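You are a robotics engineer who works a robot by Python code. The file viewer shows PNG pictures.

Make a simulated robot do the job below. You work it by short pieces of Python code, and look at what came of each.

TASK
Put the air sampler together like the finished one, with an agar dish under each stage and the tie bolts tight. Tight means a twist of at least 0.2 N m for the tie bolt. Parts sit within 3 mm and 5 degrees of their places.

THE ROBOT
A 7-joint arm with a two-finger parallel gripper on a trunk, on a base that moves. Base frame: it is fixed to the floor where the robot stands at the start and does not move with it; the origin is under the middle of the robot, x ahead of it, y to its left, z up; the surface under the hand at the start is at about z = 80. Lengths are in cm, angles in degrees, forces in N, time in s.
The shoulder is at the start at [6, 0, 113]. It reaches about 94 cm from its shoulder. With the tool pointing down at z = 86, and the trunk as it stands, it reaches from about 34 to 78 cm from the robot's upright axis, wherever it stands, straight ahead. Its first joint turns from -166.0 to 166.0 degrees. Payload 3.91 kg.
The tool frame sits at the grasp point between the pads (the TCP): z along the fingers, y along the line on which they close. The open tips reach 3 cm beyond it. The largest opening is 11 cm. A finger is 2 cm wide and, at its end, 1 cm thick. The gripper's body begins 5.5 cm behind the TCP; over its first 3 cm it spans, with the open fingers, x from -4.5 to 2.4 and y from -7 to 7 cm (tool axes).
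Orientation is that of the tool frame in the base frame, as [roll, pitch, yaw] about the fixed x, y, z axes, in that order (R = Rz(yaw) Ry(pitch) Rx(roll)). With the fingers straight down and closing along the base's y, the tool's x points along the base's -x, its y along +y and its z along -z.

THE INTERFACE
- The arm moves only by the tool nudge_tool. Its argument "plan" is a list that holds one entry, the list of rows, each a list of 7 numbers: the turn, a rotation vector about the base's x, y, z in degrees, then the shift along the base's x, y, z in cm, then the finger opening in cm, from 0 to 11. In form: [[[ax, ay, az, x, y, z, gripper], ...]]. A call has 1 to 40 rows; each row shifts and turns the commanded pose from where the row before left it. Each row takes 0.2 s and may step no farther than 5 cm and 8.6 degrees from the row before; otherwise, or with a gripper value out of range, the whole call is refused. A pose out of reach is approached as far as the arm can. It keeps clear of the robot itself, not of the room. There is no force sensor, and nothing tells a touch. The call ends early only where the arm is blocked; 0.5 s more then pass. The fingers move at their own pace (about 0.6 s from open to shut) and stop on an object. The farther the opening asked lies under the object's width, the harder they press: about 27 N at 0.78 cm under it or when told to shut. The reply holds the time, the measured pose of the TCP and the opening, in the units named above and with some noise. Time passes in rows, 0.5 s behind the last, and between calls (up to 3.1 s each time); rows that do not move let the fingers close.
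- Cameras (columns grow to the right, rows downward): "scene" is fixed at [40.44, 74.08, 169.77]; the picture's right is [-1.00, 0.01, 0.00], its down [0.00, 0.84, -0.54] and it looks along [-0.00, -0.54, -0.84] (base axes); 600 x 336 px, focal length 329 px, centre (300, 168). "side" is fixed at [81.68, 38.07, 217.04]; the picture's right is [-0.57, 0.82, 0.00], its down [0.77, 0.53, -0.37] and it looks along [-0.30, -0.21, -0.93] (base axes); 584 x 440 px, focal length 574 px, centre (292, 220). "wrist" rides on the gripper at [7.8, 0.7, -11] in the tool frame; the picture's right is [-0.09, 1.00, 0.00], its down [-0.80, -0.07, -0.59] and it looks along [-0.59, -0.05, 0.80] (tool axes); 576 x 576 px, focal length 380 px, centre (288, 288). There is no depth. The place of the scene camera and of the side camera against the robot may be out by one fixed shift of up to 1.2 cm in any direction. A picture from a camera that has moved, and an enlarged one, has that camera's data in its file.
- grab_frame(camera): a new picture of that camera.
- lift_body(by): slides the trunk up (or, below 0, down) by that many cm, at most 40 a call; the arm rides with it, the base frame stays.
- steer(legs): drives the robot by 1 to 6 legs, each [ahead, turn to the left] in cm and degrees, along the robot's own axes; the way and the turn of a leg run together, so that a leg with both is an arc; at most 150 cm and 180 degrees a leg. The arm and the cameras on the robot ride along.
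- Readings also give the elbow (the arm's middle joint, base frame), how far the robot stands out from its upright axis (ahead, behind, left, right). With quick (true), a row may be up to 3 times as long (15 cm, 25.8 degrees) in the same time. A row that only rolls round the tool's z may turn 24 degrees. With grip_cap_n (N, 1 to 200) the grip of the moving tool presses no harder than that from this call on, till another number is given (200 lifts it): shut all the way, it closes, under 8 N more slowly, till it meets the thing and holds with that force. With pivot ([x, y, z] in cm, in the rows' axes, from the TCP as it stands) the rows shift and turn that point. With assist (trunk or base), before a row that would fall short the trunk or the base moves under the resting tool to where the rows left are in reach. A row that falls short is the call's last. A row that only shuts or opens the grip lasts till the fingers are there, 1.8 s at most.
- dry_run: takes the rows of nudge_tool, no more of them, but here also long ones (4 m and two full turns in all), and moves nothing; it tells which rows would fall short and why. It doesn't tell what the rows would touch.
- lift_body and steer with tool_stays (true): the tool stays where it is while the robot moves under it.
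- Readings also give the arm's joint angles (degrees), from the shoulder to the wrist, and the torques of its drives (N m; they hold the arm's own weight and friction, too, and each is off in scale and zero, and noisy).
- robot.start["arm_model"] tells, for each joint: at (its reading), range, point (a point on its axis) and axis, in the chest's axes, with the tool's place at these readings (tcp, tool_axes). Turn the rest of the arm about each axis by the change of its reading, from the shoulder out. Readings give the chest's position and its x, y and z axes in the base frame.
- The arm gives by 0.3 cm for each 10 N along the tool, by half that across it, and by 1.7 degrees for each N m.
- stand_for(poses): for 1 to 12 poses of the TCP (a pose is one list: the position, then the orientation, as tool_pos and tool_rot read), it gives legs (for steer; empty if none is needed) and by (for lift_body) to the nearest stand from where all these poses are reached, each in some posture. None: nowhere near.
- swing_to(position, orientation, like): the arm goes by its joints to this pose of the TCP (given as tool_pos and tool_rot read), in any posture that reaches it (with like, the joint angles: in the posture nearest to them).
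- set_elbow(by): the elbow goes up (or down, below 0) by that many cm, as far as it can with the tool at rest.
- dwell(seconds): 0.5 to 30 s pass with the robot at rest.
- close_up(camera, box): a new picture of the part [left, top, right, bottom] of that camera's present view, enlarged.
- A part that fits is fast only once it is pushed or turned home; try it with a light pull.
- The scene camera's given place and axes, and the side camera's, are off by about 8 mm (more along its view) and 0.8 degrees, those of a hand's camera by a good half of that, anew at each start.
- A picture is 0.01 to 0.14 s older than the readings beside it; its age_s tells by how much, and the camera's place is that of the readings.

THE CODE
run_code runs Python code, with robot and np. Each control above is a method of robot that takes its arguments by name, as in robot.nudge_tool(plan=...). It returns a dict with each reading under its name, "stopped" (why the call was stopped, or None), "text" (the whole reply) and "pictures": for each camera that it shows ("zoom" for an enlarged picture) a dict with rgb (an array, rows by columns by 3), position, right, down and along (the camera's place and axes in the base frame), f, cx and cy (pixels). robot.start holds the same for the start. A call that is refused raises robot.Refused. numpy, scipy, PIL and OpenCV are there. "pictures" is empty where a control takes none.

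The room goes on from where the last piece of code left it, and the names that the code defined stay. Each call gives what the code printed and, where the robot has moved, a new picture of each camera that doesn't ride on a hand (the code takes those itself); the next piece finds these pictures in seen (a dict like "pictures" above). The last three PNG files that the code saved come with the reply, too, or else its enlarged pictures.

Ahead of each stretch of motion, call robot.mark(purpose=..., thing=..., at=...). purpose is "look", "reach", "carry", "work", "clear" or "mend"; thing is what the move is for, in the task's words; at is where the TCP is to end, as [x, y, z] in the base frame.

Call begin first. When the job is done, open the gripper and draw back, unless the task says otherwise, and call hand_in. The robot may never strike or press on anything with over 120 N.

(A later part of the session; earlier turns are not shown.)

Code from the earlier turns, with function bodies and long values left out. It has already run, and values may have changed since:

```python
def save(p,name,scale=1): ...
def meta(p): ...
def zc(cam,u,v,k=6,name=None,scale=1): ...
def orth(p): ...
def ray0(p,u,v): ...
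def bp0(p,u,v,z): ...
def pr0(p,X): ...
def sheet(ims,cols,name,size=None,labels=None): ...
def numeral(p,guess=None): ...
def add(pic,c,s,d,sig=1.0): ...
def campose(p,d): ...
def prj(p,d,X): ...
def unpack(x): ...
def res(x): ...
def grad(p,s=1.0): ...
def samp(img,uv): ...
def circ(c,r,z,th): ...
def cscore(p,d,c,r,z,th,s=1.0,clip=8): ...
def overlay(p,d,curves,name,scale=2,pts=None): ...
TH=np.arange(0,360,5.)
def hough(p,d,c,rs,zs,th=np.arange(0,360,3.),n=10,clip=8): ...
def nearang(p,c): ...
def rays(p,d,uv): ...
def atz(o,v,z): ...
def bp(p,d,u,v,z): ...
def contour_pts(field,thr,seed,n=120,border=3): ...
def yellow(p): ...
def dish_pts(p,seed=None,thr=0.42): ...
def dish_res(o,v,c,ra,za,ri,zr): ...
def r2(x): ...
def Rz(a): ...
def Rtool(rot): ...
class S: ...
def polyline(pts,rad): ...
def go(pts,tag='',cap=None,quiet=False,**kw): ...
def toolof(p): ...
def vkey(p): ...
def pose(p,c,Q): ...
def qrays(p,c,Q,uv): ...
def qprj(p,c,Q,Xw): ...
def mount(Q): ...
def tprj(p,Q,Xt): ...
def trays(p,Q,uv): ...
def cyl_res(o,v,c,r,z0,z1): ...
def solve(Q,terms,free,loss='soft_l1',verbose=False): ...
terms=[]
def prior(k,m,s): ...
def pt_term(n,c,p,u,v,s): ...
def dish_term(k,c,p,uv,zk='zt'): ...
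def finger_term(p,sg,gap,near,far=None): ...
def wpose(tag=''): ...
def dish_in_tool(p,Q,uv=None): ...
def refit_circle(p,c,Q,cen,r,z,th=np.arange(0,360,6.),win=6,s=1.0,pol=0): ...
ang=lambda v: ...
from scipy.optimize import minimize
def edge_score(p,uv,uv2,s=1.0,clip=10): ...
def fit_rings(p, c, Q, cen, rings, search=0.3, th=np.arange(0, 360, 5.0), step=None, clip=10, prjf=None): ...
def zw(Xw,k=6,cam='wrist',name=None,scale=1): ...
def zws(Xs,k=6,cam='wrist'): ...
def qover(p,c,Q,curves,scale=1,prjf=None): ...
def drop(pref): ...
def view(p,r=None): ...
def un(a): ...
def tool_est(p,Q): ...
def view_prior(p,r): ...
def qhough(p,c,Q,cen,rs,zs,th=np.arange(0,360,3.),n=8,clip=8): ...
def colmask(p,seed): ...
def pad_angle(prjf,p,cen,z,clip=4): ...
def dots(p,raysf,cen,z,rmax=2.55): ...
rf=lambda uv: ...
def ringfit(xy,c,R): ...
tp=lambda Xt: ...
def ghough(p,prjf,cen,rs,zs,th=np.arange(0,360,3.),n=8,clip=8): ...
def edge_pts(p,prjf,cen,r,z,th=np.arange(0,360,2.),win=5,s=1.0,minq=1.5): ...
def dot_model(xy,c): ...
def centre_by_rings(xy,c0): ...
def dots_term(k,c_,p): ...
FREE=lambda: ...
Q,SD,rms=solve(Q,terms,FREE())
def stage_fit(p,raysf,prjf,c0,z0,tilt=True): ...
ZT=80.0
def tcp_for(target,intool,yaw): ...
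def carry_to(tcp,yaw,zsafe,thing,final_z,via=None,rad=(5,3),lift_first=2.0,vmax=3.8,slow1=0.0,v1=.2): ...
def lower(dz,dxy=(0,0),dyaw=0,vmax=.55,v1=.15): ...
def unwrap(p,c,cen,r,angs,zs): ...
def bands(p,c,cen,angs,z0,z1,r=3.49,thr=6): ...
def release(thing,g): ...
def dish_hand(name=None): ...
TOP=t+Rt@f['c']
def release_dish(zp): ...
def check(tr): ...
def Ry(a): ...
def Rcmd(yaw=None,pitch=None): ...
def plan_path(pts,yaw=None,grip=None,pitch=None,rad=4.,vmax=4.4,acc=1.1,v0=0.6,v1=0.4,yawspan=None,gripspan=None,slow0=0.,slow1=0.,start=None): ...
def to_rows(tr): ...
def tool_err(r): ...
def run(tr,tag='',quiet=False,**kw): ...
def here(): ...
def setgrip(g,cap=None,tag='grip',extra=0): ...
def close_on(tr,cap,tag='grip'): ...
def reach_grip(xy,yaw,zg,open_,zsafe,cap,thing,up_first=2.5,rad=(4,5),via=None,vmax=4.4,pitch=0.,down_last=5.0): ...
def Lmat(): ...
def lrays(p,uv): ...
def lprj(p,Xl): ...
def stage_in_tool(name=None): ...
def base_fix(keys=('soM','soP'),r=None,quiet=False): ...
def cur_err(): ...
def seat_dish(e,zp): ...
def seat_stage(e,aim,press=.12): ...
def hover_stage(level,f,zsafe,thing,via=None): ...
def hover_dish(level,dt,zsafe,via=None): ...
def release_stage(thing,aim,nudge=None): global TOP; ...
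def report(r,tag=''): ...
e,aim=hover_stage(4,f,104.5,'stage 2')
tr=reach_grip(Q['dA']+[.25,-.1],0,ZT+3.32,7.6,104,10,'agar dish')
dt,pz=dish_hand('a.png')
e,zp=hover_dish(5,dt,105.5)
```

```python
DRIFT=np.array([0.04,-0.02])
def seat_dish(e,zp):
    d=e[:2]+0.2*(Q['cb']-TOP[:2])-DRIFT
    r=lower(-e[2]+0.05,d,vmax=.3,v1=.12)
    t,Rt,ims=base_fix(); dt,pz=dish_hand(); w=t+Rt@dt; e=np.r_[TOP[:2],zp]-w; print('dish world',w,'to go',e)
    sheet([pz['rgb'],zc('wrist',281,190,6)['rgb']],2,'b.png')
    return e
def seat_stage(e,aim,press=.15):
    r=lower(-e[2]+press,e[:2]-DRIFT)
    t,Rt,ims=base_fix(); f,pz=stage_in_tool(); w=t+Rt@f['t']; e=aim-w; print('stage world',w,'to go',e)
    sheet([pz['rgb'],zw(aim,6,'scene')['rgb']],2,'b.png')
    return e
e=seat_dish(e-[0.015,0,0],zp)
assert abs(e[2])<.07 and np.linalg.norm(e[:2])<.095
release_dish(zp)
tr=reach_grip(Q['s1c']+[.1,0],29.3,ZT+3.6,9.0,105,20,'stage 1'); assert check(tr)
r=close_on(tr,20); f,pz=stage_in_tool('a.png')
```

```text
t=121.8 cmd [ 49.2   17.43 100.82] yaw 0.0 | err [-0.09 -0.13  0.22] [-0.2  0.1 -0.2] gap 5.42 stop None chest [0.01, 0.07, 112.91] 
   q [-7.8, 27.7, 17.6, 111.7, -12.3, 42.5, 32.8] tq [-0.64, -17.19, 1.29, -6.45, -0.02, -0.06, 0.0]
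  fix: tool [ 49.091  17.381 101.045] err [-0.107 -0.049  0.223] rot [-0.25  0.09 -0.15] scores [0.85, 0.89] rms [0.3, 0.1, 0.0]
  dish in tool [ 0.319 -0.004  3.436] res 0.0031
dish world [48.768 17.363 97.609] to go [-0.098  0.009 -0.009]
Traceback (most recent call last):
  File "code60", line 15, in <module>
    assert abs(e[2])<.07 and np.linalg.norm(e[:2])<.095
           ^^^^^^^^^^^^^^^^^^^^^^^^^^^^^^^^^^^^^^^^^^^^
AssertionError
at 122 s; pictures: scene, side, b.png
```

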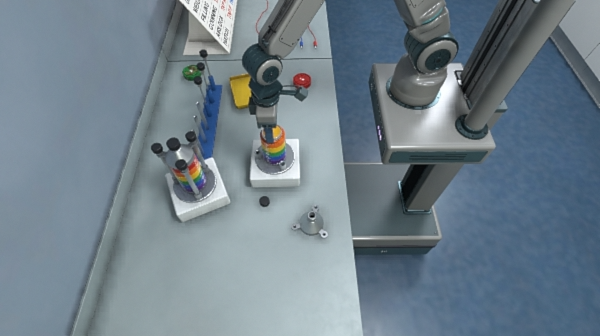

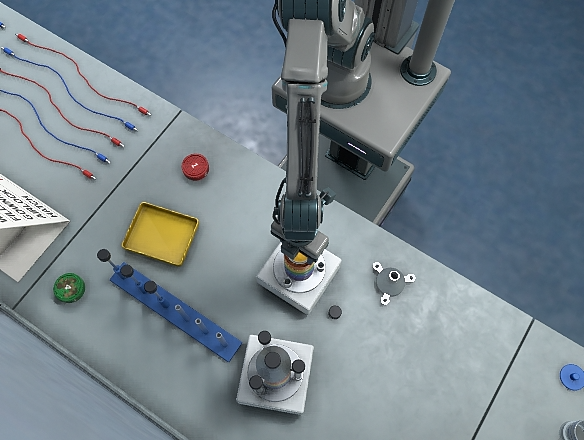

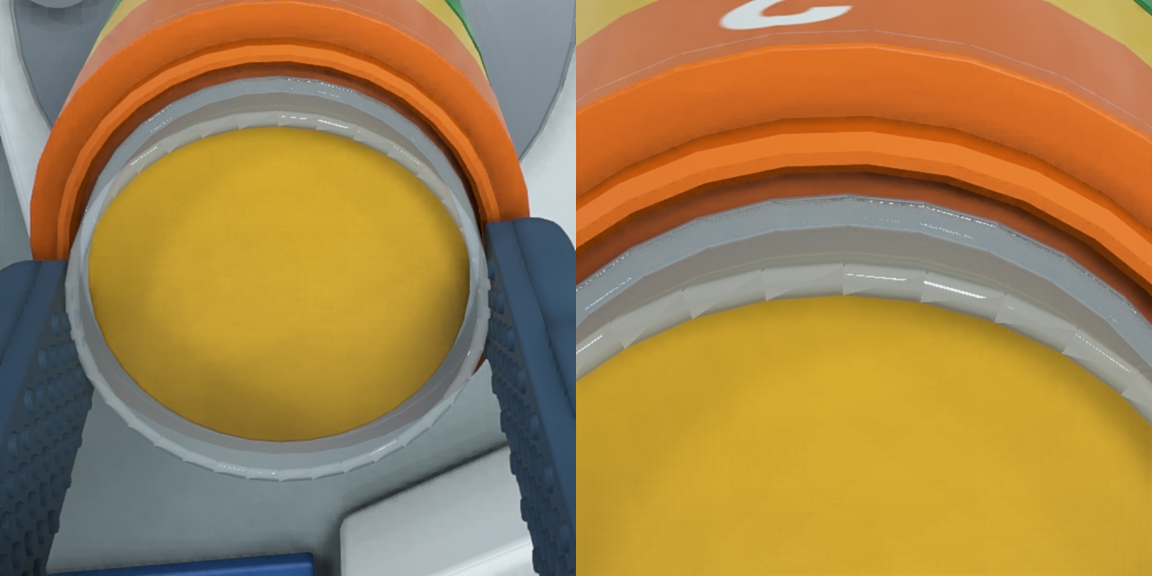

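```python
release_dish(zp)
tr=reach_grip(Q['s1c']+[.05,0],29.3,ZT+3.6,9.0,105,20,'stage 1'); assert check(tr)
r=close_on(tr,20); f,pz=stage_in_tool('c.png')
assert abs(f['c'][0])<.5 and f['rms']<.4 and abs(f['rel']-1)<5
BIAS=np.array([-0.1,-0.03,0.12])
e,aim=hover_stage(5,f,106.5,'stage 1')
```

```text
release t=122.4 cmd [ 49.2   17.43 100.82] yaw 0.0 | err [-0.08 -0.11  0.22] [-0.3  0.1 -0.2] gap 6.6 stop None chest [0.01, 0.08, 112.91] 
   q [-7.9, 27.7, 17.6, 111.7, -12.3, 42.6, 32.8] tq [-0.57, -16.96, 1.38, -5.99, -0.02, 0.02, 0.02]
  fix: tool [ 49.103  17.409 101.036] err [-0.095 -0.022  0.213] rot [-0.3   0.08 -0.15] scores [0.85, 0.89] rms [0.4, 0.1, 0.1]
  dish in tool [ 0.354 -0.015  3.436] res 0.0044
dish world [48.744 17.377 97.601] off [0.074 0.005 0.001]
dry: every row is in reach
grip t=127.8 cmd [ 40.06 -21.45  83.6 ] yaw 29.3 | err [-0.32 -0.02  0.45] [ 0.27 -0.08  0.1 ] gap 6.94 stop None chest [0.01, 0.06, 112.96] 
   q [37.0, 43.7, 4.9, 124.2, -14.9, 12.5, -48.4] tq [-0.65, -18.73, 0.6, -2.94, -0.04, -0.01, 0.02]
  in tool [-0.252  0.     1.944] pad dir at yaw0 0.8 n 99 rms 0.13 slope [-0.14  0.05] [0, 6]
dry: every row is in reach
hover t=132.6 cmd [ 48.54  17.42 103.09] yaw 0.2 | err [-0.15 -0.2   0.08] [ 0.2  -0.2   0.21] gap 6.94 stop None chest [0.0, 0.08, 112.96] 
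   q [-5.7, 24.9, 20.2, 112.4, -11.8, 44.5, 32.3] tq [-0.89, -16.01, 1.19, -6.35, -0.09, -0.05, 0.05]
  fix: tool [ 48.417  17.323 103.172] err [-0.124 -0.101  0.079] rot [ 0.21 -0.16  0.09] scores [0.84, 0.89] rms [0.5, 0.2, 0.2]
  in tool [-0.254  0.     1.941] pad dir at yaw0 0.8 n 98 rms 0.13 slope [-0.14  0.04] [0, 6]
stage world [ 48.677  17.332 101.232] to go [ 0.015  0.063 -1.812]
at 133 s; pictures: scene, side, c.png, a.png
```

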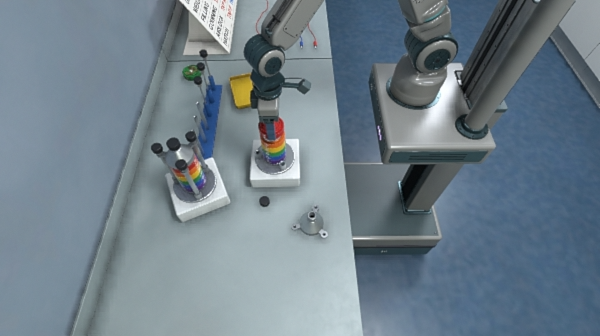

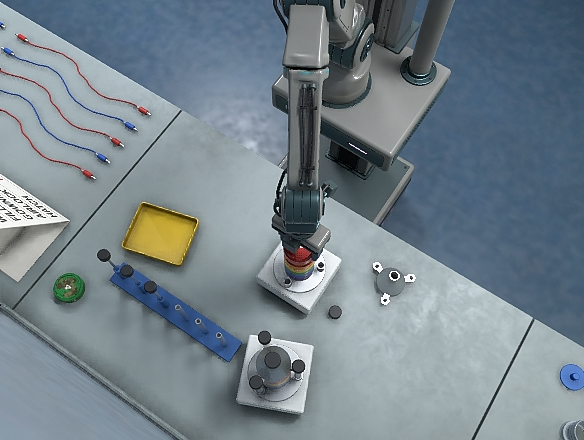

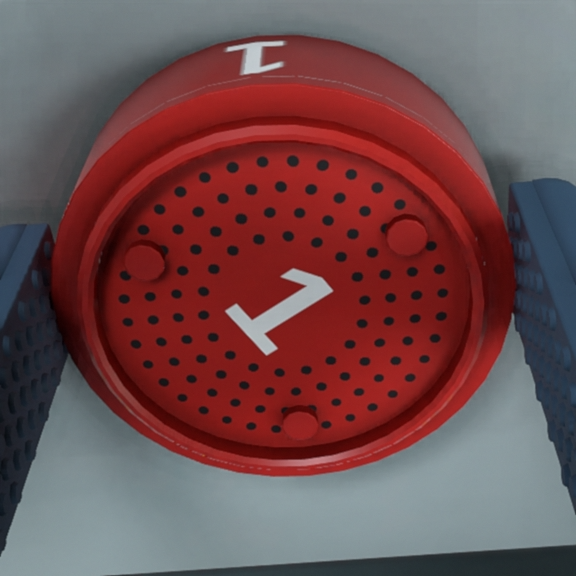

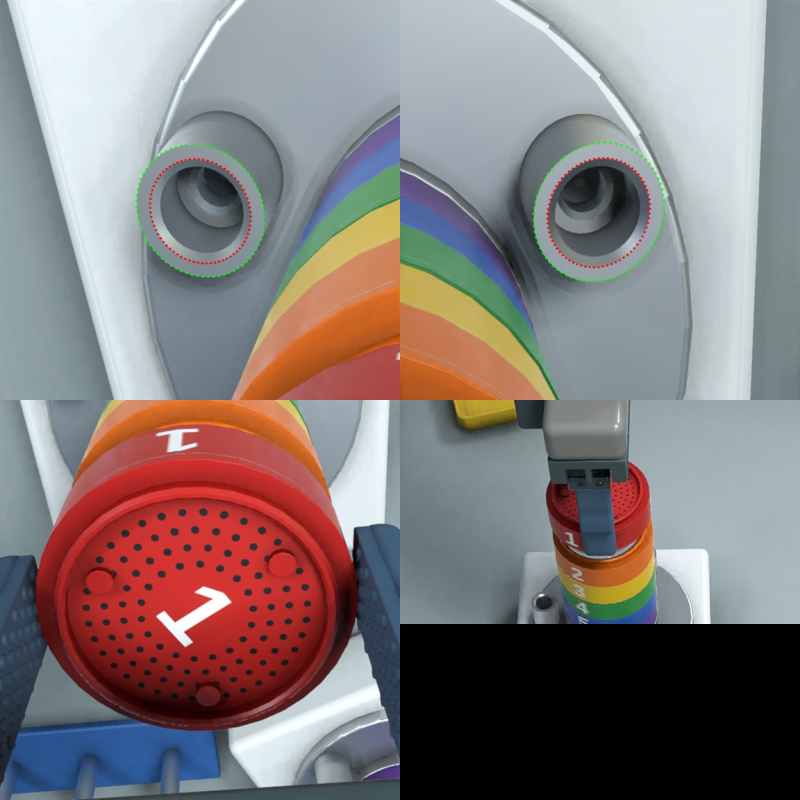

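```python
Pk={}
Pk['soP_top']=zw(np.r_[Q['soP'],Q['z_so']],6); Pk['soM_top']=zw(np.r_[Q['soM'],Q['z_so']],6)
e=seat_stage(e+[0.015,0.01,0],aim,press=.2)
save(Pk['soP_top'],'a.png',2)
```

```text
t=133.9 cmd [ 48.53  17.52 101.08] yaw 0.2 | err [-0.32 -0.17  0.29] [ 0.1  -0.2   0.21] gap 6.94 stop None chest [-0.01, 0.04, 112.98] 
   q [-6.6, 26.8, 19.4, 113.1, -12.9, 42.0, 33.4] tq [-1.14, -14.78, 1.15, -5.4, -0.02, 0.06, 0.05]
  fix: tool [ 48.34   17.455 101.358] err [-0.191 -0.061  0.276] rot [ 0.11 -0.2   0.11] scores [0.86, 0.9] rms [0.6, 0.2, 0.2]
  in tool [-0.25   0.001  1.933] pad dir at yaw0 0.7 n 98 rms 0.12 slope [-0.04  0.07] [0, 6]
stage world [48.597 17.462 99.426] to go [ 0.095 -0.067 -0.006]
at 134 s; pictures: scene, side, b.png, a.png
```

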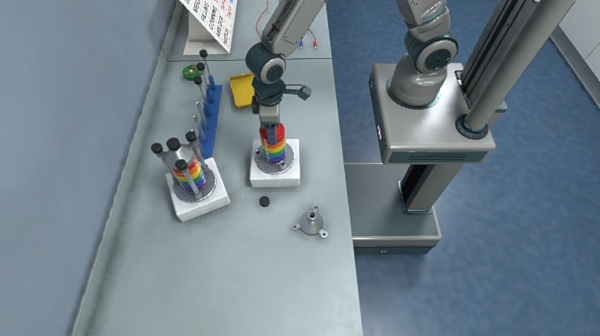

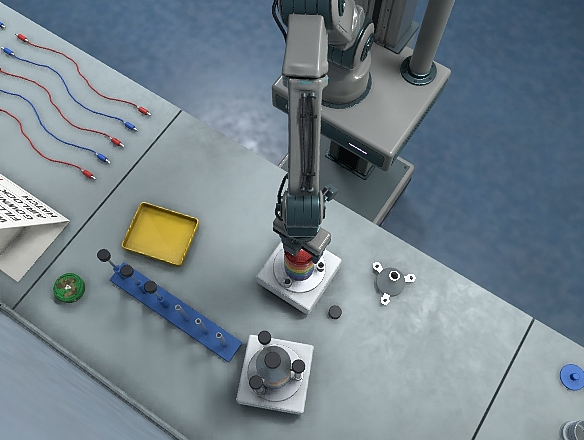

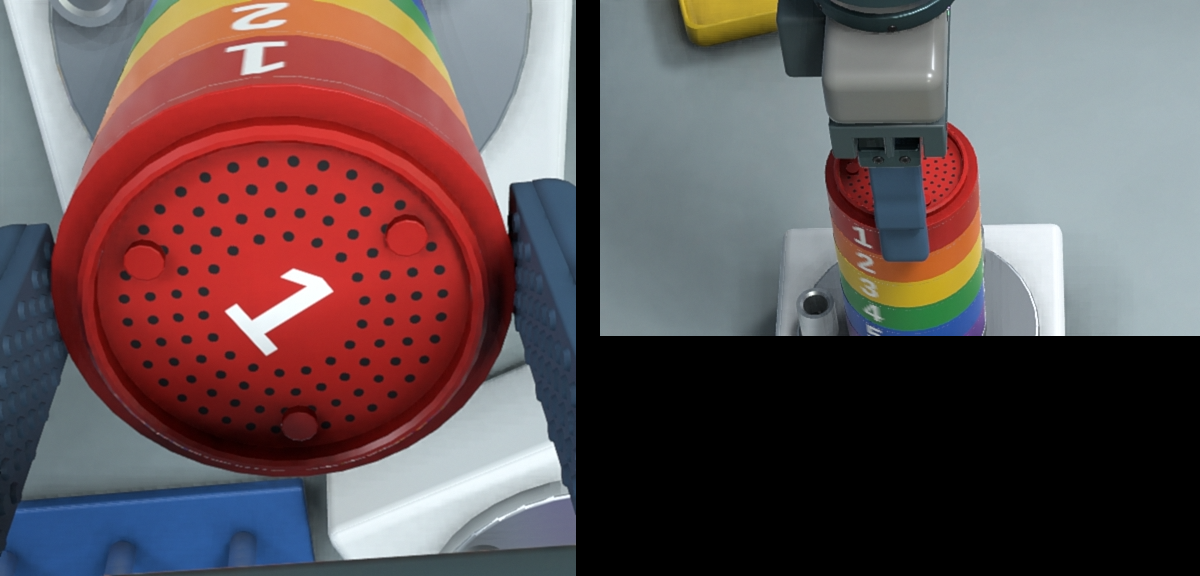

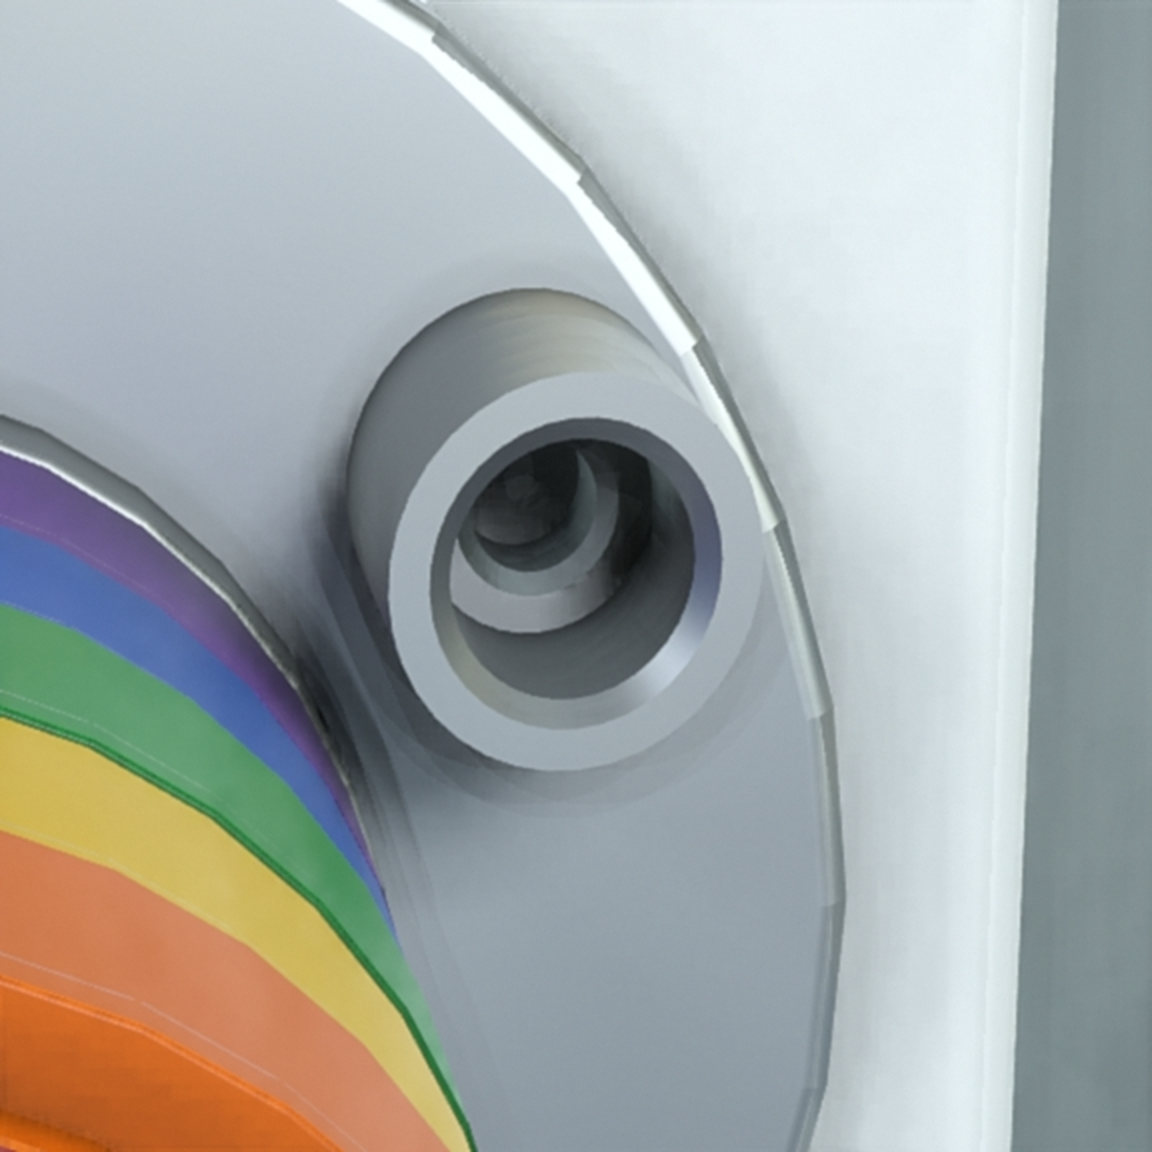

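```python
release_stage('stage 1',aim,[0.14,-0.04,0.06])
p=Pk['soP_top']; pj=lambda Xw:qprj(p,'wrist',Q,Xw)
print('socket',ghough(p,pj,Q['soP'],np.arange(.2,.72,.01),np.arange(85.5,89.0,.04),th=np.arange(-50,70,3.),clip=5,n=12))
pT=zw(np.r_[Q['t2'],88],6,'scene'); pTd=zw(np.r_[Q['t2'],88],6,'side'); pBd=zw(np.r_[Q['b2'],92],6,'side'); pBs=zw(np.r_[Q['b2'],90],5,'scene')
for k in ['t1','t2','t3','b1','b2','b3']: print(k,Q[k])
print(Q['z_t'],Q['z_b'])
save(pTd,'a.png',2); save(pBd,'b.png',2); save(pBs,'c.png',2)
```

```text
centre+release t=135.0 cmd [ 48.67  17.48 101.14] yaw 0.2 | err [-0.21 -0.03  0.19] [ 0.1  -0.2   0.21] gap 8.24 stop None chest [0.01, 0.05, 112.96] 
   q [-6.6, 27.0, 19.3, 112.9, -12.9, 42.0, 33.3] tq [-0.37, -17.01, 1.62, -6.0, 0.01, -0.06, -0.03]
  fix: tool [ 48.485  17.409 101.225] err [-0.186 -0.068  0.083] rot [ 0.11 -0.16  0.09] scores [0.84, 0.9] rms [0.4, 0.2, 0.2]
  in tool [-0.155  0.008  1.792] pad dir at yaw0 0.7 n 98 rms 0.11 slope [0.02 0.07] [0, 6]
stage world [48.645 17.421 99.433] off [-0.07   0.004  0.013]
socket [(0.62, 88.9, 1.0), (0.33, 87.34, 1.0), (0.21, 87.86, 0.94), (0.45, 87.38, 0.93), (0.61, 87.46, 0.92), (0.3, 86.94, 0.86), (0.35, 86.78, 0.84), (0.71, 87.1, 0.83), (0.47, 86.74, 0.79), (0.45, 86.34, 0.78), (0.5, 86.14, 0.77), (0.52, 87.98, 0.75)]
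t1 [73.    1.84]
t2 [72.867  7.303]
t3 [72.779 12.819]
b1 [ 73.29  -17.668]
b2 [ 73.189 -11.173]
b3 [73.089 -4.666]
93.48944223566772 97.42575515726777
at 135 s; pictures: scene, side, a.png, b.png, c.png
```

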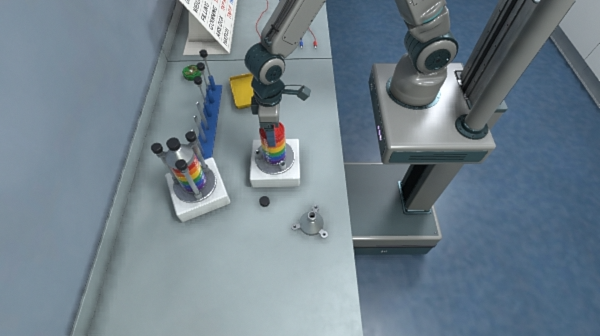

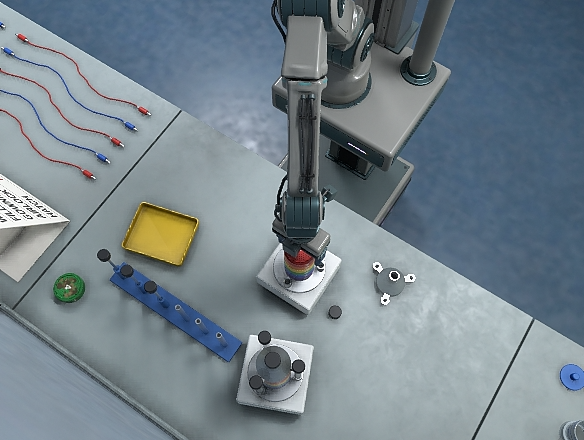

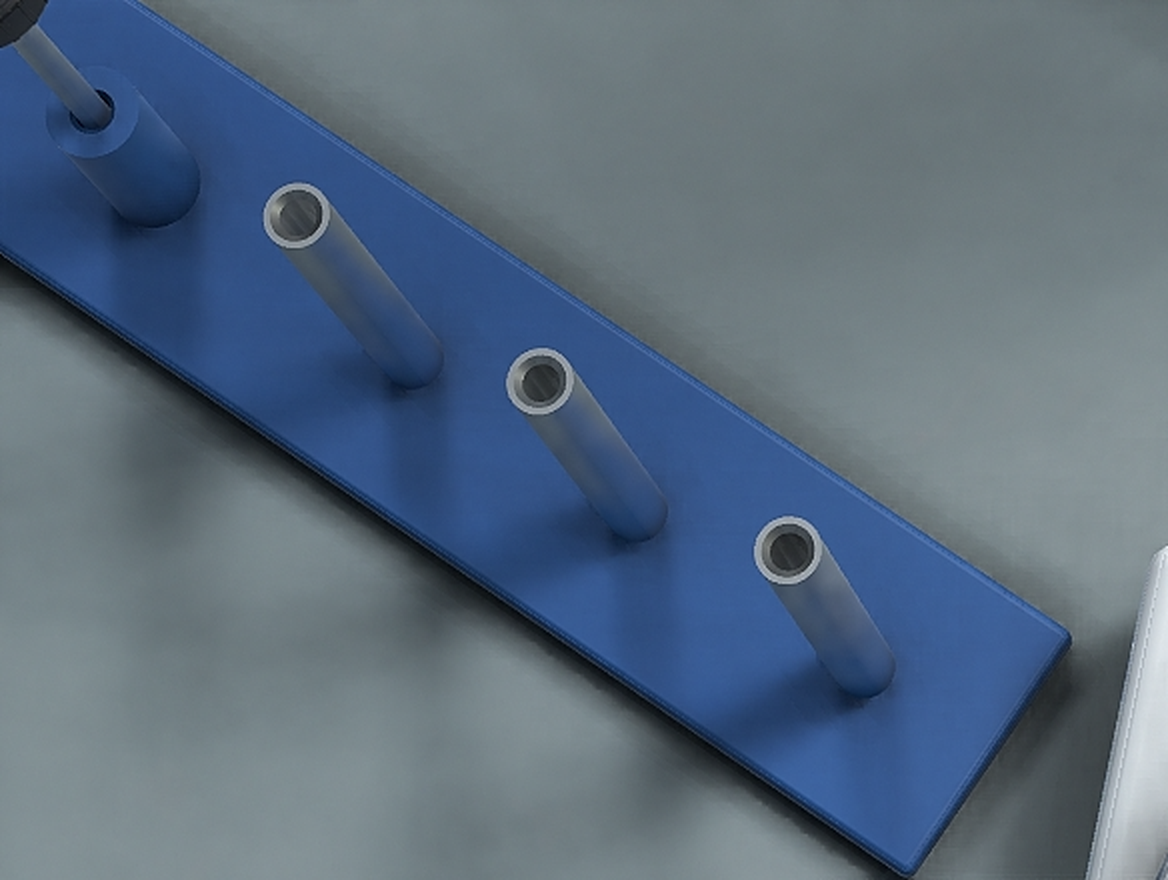

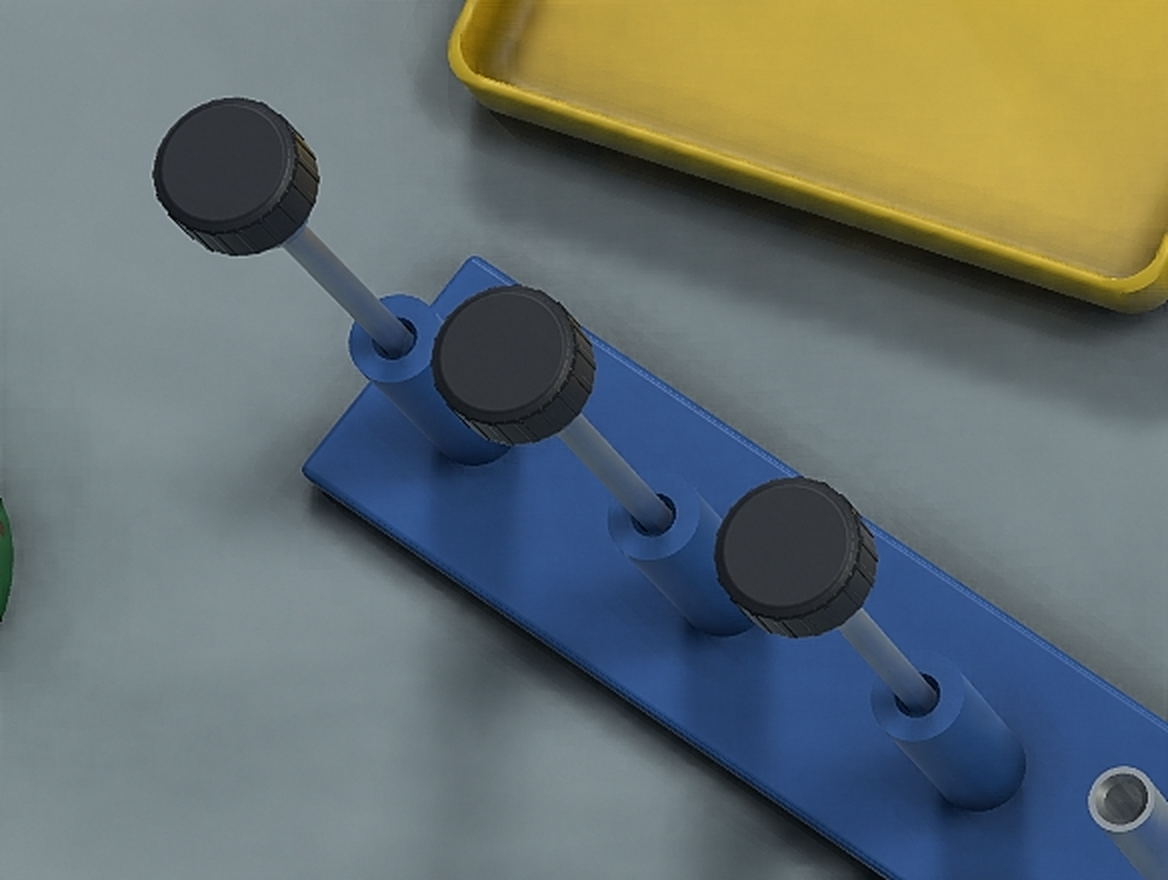

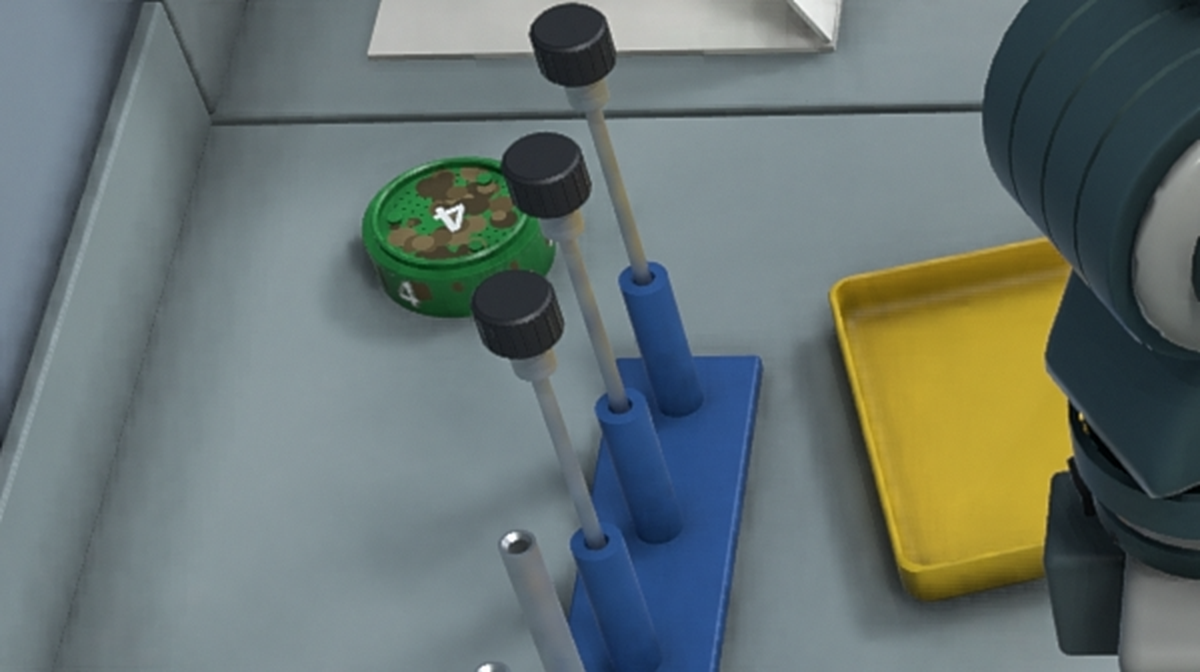

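```python
ZSL=93.5
def gfit(p,prjf,cen,rings,search=.4,clip=10,th=np.arange(0,360,5.)):
    return fit_rings(p,None,None,np.array(cen,float),rings,search=search,clip=clip,prjf=prjf,th=th)
def tzoom(Xt,k=6,name=None,scale=1):
    p=robot.grab_frame(camera='wrist')['pictures']['wrist']; u,v=tprj(p,Q,Xt); return zc('wrist',u,v,k,name,scale)
def sleeve_top(zguess,search=.6):
    p=tzoom([0,0,zguess]); pj=lambda Xt:tprj(p,Q,Xt); out=[]
    xy,sc=gfit(p,pj,[0,0],[(.6,zguess),(.47,zguess)],search=search)
    o,v=trays(p,Q,pj(np.r_[xy,zguess]))
    for z in zguess+np.arange(-.5,.51,.1):
        c=atz(o,v,z); c,s=gfit(p,pj,c,[(.6,z),(.47,z)],search=.02); out.append((round(float(z),2),round(float(s),2)))
    print('  top',xy,round(sc,2),out)
    return xy,p,qover(p,None,None,[circ(xy,.6,zguess,TH),circ(xy,.47,zguess,TH)],prjf=pj)
tr=reach_grip(Q['t3']+[.1,0],0,93.05,3.2,105.5,15,'spacer sleeve',up_first=3.0); print(tr.round(1)); assert check(tr)
r=run(np.r_[tr,[tr[-1]]],'at sleeve')
p=wpose(); zt_=r['tool_pos'][2]-ZSL
xy,pz,im=sleeve_top(zt_); sheet([p['rgb'],im],2,'a.png')
```

```text
[[ 48.7  17.5 101.1   0.2   8.2   0. ]
 [ 48.7  17.5 102.3   0.2   8.2   0. ]
 [ 49.6  17.3 104.    0.2   8.2   0. ]
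 [ 52.   16.8 105.3   0.2   7.9   0. ]
 [ 55.5  16.2 105.5   0.2   7.3   0. ]
 [ 59.6  15.4 105.5   0.1   6.6   0. ]
 [ 63.6  14.6 105.5   0.1   5.7   0. ]
 [ 67.7  13.8 105.5   0.1   4.8   0. ]
 [ 71.4  13.1 104.    0.    4.    0. ]
 [ 72.7  12.8 100.4   0.    3.5   0. ]
 [ 72.9  12.8  97.4   0.    3.2   0. ]
 [ 72.9  12.8  95.1   0.    3.2   0. ]
 [ 72.9  12.8  93.7   0.    3.2   0. ]
 [ 72.9  12.8  93.    0.    3.2   0. ]]
dry: every row is in reach
at sleeve t=138.0 cmd [72.88 12.82 93.05] yaw 0.0 | err [-0.11 -0.23  0.08] [0.1 0.1 0.2] gap 3.18 stop None chest [0.03, 0.05, 113.02] 
   q [-3.8, 63.5, 15.3, 56.1, -15.4, 62.1, 17.8] tq [-0.76, -27.7, 1.74, -7.15, -0.02, -0.06, 0.07]
 cam-implied tool [72.79 12.63 93.12] err [-0.09 -0.19  0.07] [0.1  0.05 0.14]
  top [0.009 0.264] 0.51 [(-0.87, 0.31), (-0.77, 0.34), (-0.67, 0.41), (-0.57, 0.48), (-0.47, 0.54), (-0.37, 0.51), (-0.27, 0.44), (-0.17, 0.39), (-0.07, 0.38), (0.03, 0.35), (0.13, 0.34)]
at 138 s; pictures: scene, side, a.png
```

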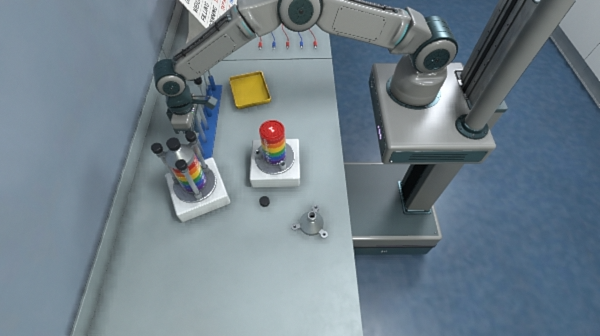

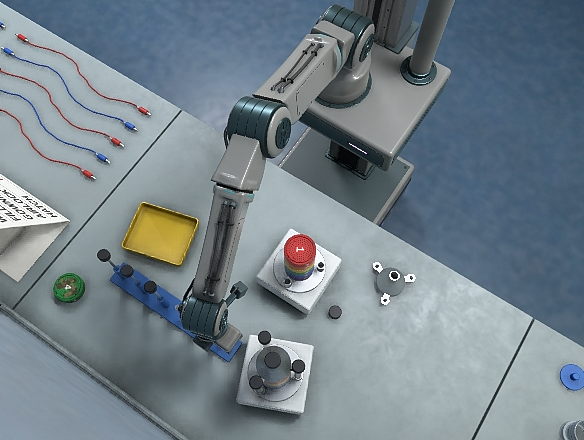

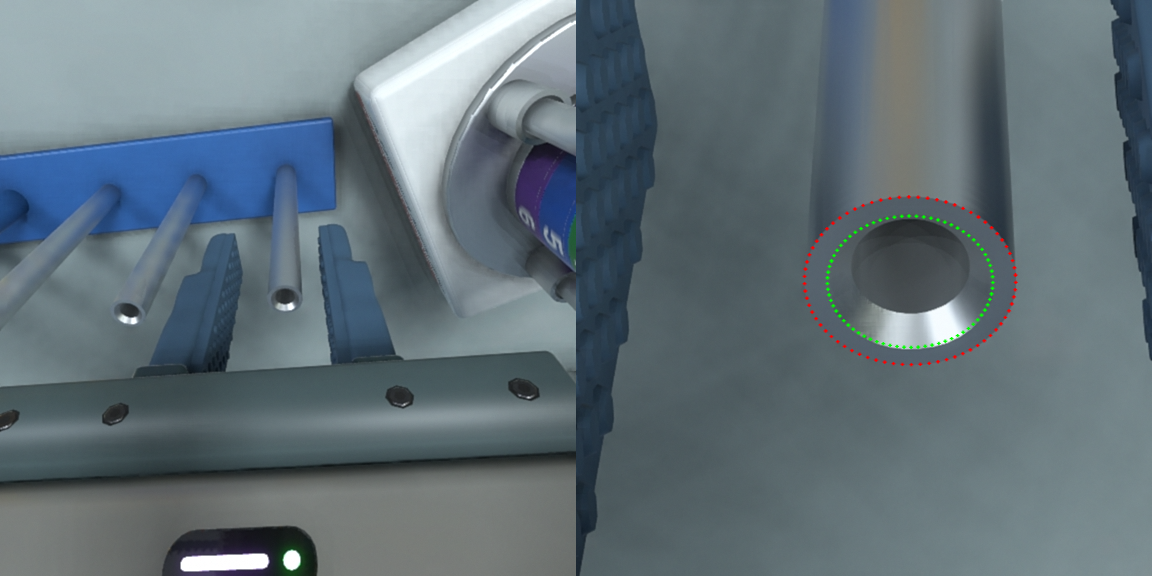

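```python
pj=lambda Xt:tprj(pz,Q,Xt)
print(ghough(pz,pj,xy,np.arange(.28,.66,.005),np.array([zt_]),clip=4,n=4))
pb=tzoom([0,.26,12.3]); pm=tzoom([0,.26,5]); p2=tzoom([0,-5.2,-.3]); pb2=tzoom([0,-5.2,12.3])
k=view(pb)
# add the two sleeve tops to the calibration
xy2,sc=gfit(p2,lambda Xt:tprj(p2,Q,Xt),[-.1,-5.25],[(.575,zt_),(.475,zt_)],search=.5); xy3,sc3=gfit(pz,pj,xy,[(.575,zt_),(.475,zt_)],search=.1); print(xy2,sc,xy3,sc3)
pt_term('t2','wrist',p2,*tprj(p2,Q,np.r_[xy2,zt_]),1.); pt_term('t3','wrist',pz,*tprj(pz,Q,np.r_[xy3,zt_]),1.)
for k_ in ('t1','t2','t3'):
    c,sc=fit_rings(pTd,'side',Q,Q[k_],[(.58,ZSL),(.46,ZSL)],search=.25); print(k_,c-Q[k_],sc); pt_term(k_,'side',pTd,*qprj(pTd,'side',Q,np.r_[c,ZSL]),.5)
Q2,SD,rms=solve(Q,terms,FREE())
for k_ in ('t1','t2','t3','z_t','b1','b2','b3','z_b','cb','z_so','wrist',k): print(k_,np.round(Q2[k_],3),np.round(Q2[k_]-Q[k_],3),SD[k_])
sheet([pb['rgb'],pb2['rgb']],2,'a.png')
```

```text
[(0.6, -0.37, 0.82), (0.48, -0.37, 0.74), (0.29, -0.37, 0.43), (0.44, -0.37, 0.33)]
[-0.071 -5.268] 0.35903900141416223 [-0.008  0.291] 0.32908322175807525
t1 [-0.031 -0.007] 0.9794674872381202
t2 [0.014 0.035] 0.9820238554453322
t3 [-0.006  0.022] 0.9987570792648026
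t1 [72.955  1.871] [-0.045  0.031] [0.062 0.05 ]
t2 [72.845  7.359] [-0.022  0.056] [0.058 0.047]
t3 [72.765 12.88 ] [-0.014  0.061] [0.058 0.039]
z_t 93.551 0.062 [0.096]
b1 [ 73.277 -17.637] [-0.014  0.031] [0.097 0.121]
b2 [ 73.173 -11.144] [-0.016  0.029] [0.093 0.113]
b3 [73.071 -4.639] [-0.018  0.027] [0.091 0.106]
z_b 97.433 0.007 [0.152]
cb [48.702 17.426] [-0.013  0.009] [0.049 0.026]
z_so 89.0 0.006 [0.077]
wrist [ 0.727 -0.224  0.369  0.413 -0.287  0.299] [ 0.002  0.012 -0.015 -0.003  0.    -0.   ] [0.055 0.064 0.056 0.02  0.019 0.082]
v64.96_13.28_104.19 [-0.006  0.025  0.047  0.011 -0.041  0.001] [-0.007  0.     0.016  0.027 -0.015 -0.004] [0.06  0.06  0.06  0.04  0.038 0.043]
at 138 s; pictures: a.png
```

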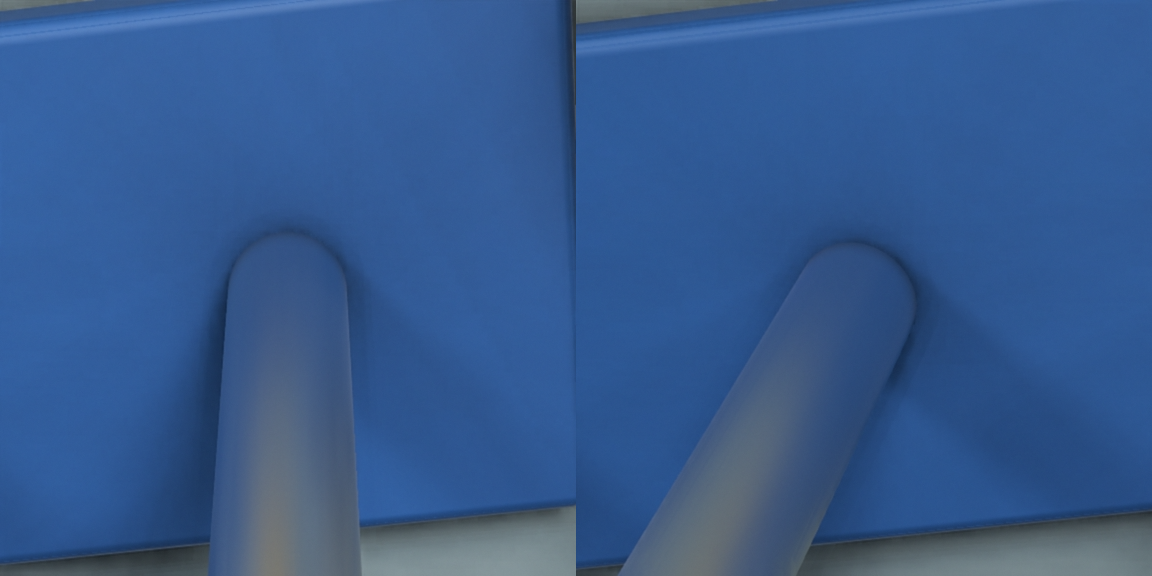

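```python
terms[:]=[t for t in terms if not (t[0].startswith('pt t2 wrist') or t[0].startswith('pt t3 wrist'))]
ZSL=93.58; LS=12.8
def sleeve_top(z,search=.6,c0=(0,0)):
    p=tzoom([*c0,z]); pj=lambda Xt:tprj(p,Q,Xt)
    xy,sc=gfit(p,pj,c0,[(.6,z),(.48,z)],search=search,clip=6)
    return xy,sc,qover(p,None,None,[circ(xy,.6,z,TH),circ(xy,.48,z,TH)],prjf=pj)
def rod_end(p,pj,c0,r,z,search=.35,up=3.0,clip=5,face=0.):
    # near half of the end circle plus both flanks
    th=face+np.arange(-80,81,5.); hs=np.linspace(.1,up,16)
    def flank(c,sg,dz=0): 
        return np.c_[np.full(len(hs),c[0]+r*np.cos(np.radians(face+sg*86))),np.full(len(hs),c[1]+r*np.sin(np.radians(face+sg*86))),z-hs+dz]
    def sc(c,s):
        a=edge_score(p,pj(circ(c,r,z,th)),pj(circ(c,r,z,th+.5)),s,clip/s)
        b=np.mean([edge_score(p,pj(flank(c,sg)),pj(flank(c,sg,.05)),s,clip/s) for sg in(-1,1)])
        return .65*a+.35*b
    g=np.arange(-search,search+1e-9,.025); best=max((sc(np.array(c0)+[a,b],2.),a,b) for a in g for b in g); c=np.array(c0)+best[1:]
    o=minimize(lambda x:-sc(x,1.2),c,method='Nelder-Mead',options=dict(xatol=1e-3,fatol=1e-4,initial_simplex=[c,c+[.015,0],c+[0,.015]])); c=o.x
    return c,-o.fun,qover(p,None,None,[circ(c,r,z,th),flank(c,1),flank(c,-1)],prjf=pj)
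zt_=S.last['tool_pos'][2]-ZSL
xy,sc,im=sleeve_top(zt_); c,s2,im2=rod_end(pb,lambda Xt:tprj(pb,Q,Xt),xy,.6,zt_+LS); print(zt_,xy,sc,c,s2)
def close_centered(xy,cap,tag='grip'):
    a=here(); b=a.copy(); b[:3]+=Rcmd()@np.array([xy[0],xy[1],0]); c_=b.copy(); c_[4]=0
    return run(np.array([a,b,b,c_]),tag,grip_cap_n=cap)
r=close_centered([0.05,xy[1]*.85],15)
zt_=r['tool_pos'][2]-ZSL
xy,sc,im3=sleeve_top(zt_); pb=tzoom([0,0,12.3]); c,s2,im4=rod_end(pb,lambda Xt:tprj(pb,Q,Xt),xy,.6,zt_+LS); print(zt_,xy,sc,c,s2)
sheet([im,im2,im3,im4],2,'a.png',500)
```

```text
-0.45000000000000284 [0.071 0.272] 0.702308836909424 [-0.08   0.252] 0.8530594603330546
grip t=140.1 cmd [72.83 13.05 93.05] yaw 0.0 | err [-0.14 -0.17  0.16] [-0.   0.1  0.2] gap 1.17 stop None chest [0.02, 0.05, 113.02] 
   q [-4.0, 63.5, 15.2, 56.1, -15.3, 62.2, 18.1] tq [-0.76, -26.56, 1.94, -7.65, -0.03, 0.09, 0.03]
-0.37000000000000455 [-0.079 -0.009] 0.7169839735514549 [-0.193 -0.014] 0.8365558103566995
at 140 s; pictures: scene, side, a.png
```

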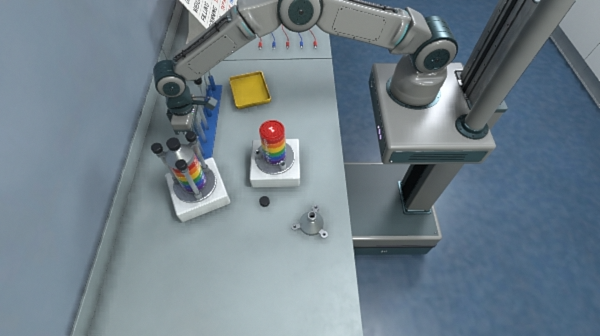

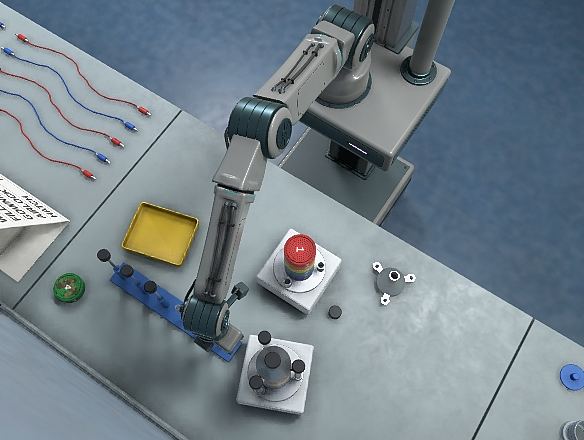

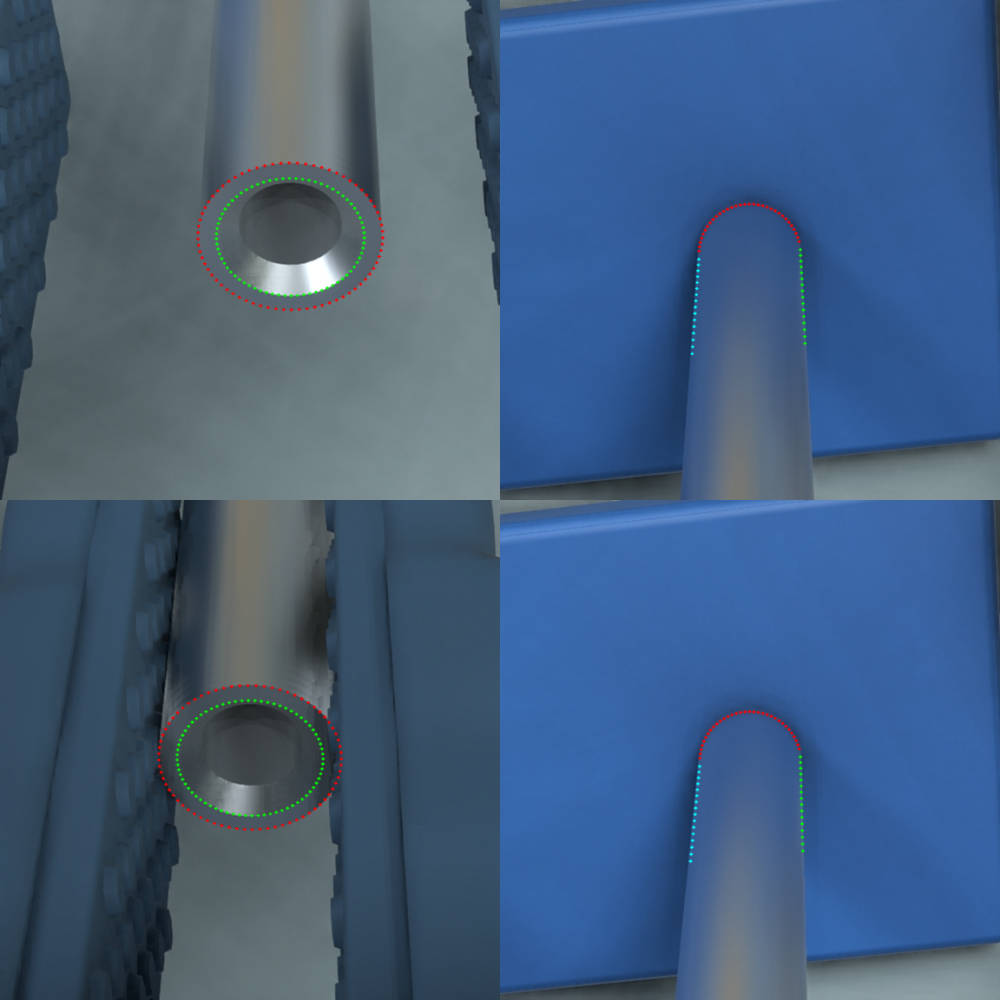

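```python
ZH=zt_+LS; print(ZH)
bot=np.array([-0.11,-0.012,ZH])
goal=tcp_for([*Q['soX'],89.55],bot,0.)-np.array([-0.1,-0.03,0.1])
robot.mark(purpose='carry',thing='spacer sleeve',at=[float(goal[0]),float(goal[1]),float(87.4+ZH)])
tr=plan_path([[S.pos[0],S.pos[1],106.0],[goal[0],goal[1],106.0],goal],rad=[2.5,2.5],v0=.7,slow0=2.,acc=.45,vmax=3.2,v1=.2,slow1=.3); print(tr.round(1)); assert check(tr)
r=run(tr,'hover')
p=wpose(); ps=zw(np.r_[Q['soX'],91],6,'scene'); pd=zw(np.r_[Q['soX'],90],6,'side'); pr=zw(np.r_[Q['t3'],85],6,'side')
save(ps,'a.png',2); sheet([p['rgb'],pd['rgb'],pr['rgb']],2,'b.png')
```

```text
12.429999999999996
[[ 72.8  13.1  93.    0.    0.    0. ]
 [ 72.8  13.1  93.7   0.    0.    0. ]
 [ 72.8  13.1  94.4   0.    0.    0. ]
 [ 72.8  13.1  95.1   0.    0.    0. ]
 [ 72.8  13.1  96.1   0.    0.    0. ]
 [ 72.8  13.1  97.5   0.    0.    0. ]
 [ 72.8  13.1  99.3   0.    0.    0. ]
 [ 72.8  13.1 101.5   0.    0.    0. ]
 [ 72.7  13.1 104.2   0.    0.    0. ]
 [ 70.4  13.6 105.9   0.    0.    0. ]
 [ 67.4  14.3 106.    0.    0.    0. ]
 [ 64.3  15.1 106.    0.    0.    0. ]
 [ 61.2  15.8 106.    0.    0.    0. ]
 [ 58.5  16.4 106.    0.    0.    0. ]
 [ 56.2  17.  106.    0.    0.    0. ]
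 [ 54.5  17.4 105.3   0.    0.    0. ]
 [ 53.9  17.5 104.    0.    0.    0. ]
 [ 53.7  17.5 102.9   0.    0.    0. ]
 [ 53.7  17.5 102.3   0.    0.    0. ]
 [ 53.7  17.5 102.1   0.    0.    0. ]
 [ 53.7  17.5 101.9   0.    0.    0. ]]
dry: every row is in reach
hover t=144.5 cmd [ 53.7   17.55 101.88] yaw 0.0 | err [ 0.07 -0.19  0.02] [-0.1  0.2  0.2] gap 1.16 stop None chest [0.1, 0.14, 112.92] 
   q [-5.1, 32.3, 19.8, 102.3, -14.1, 47.9, 31.3] tq [-0.86, -18.96, 1.81, -6.3, -0.03, -0.03, 0.05]
 cam-implied tool [ 53.88  17.32 101.87] err [ 0.18 -0.23 -0.01] [-0.07  0.1   0.16]
at 145 s; pictures: scene, side, a.png, b.png
```

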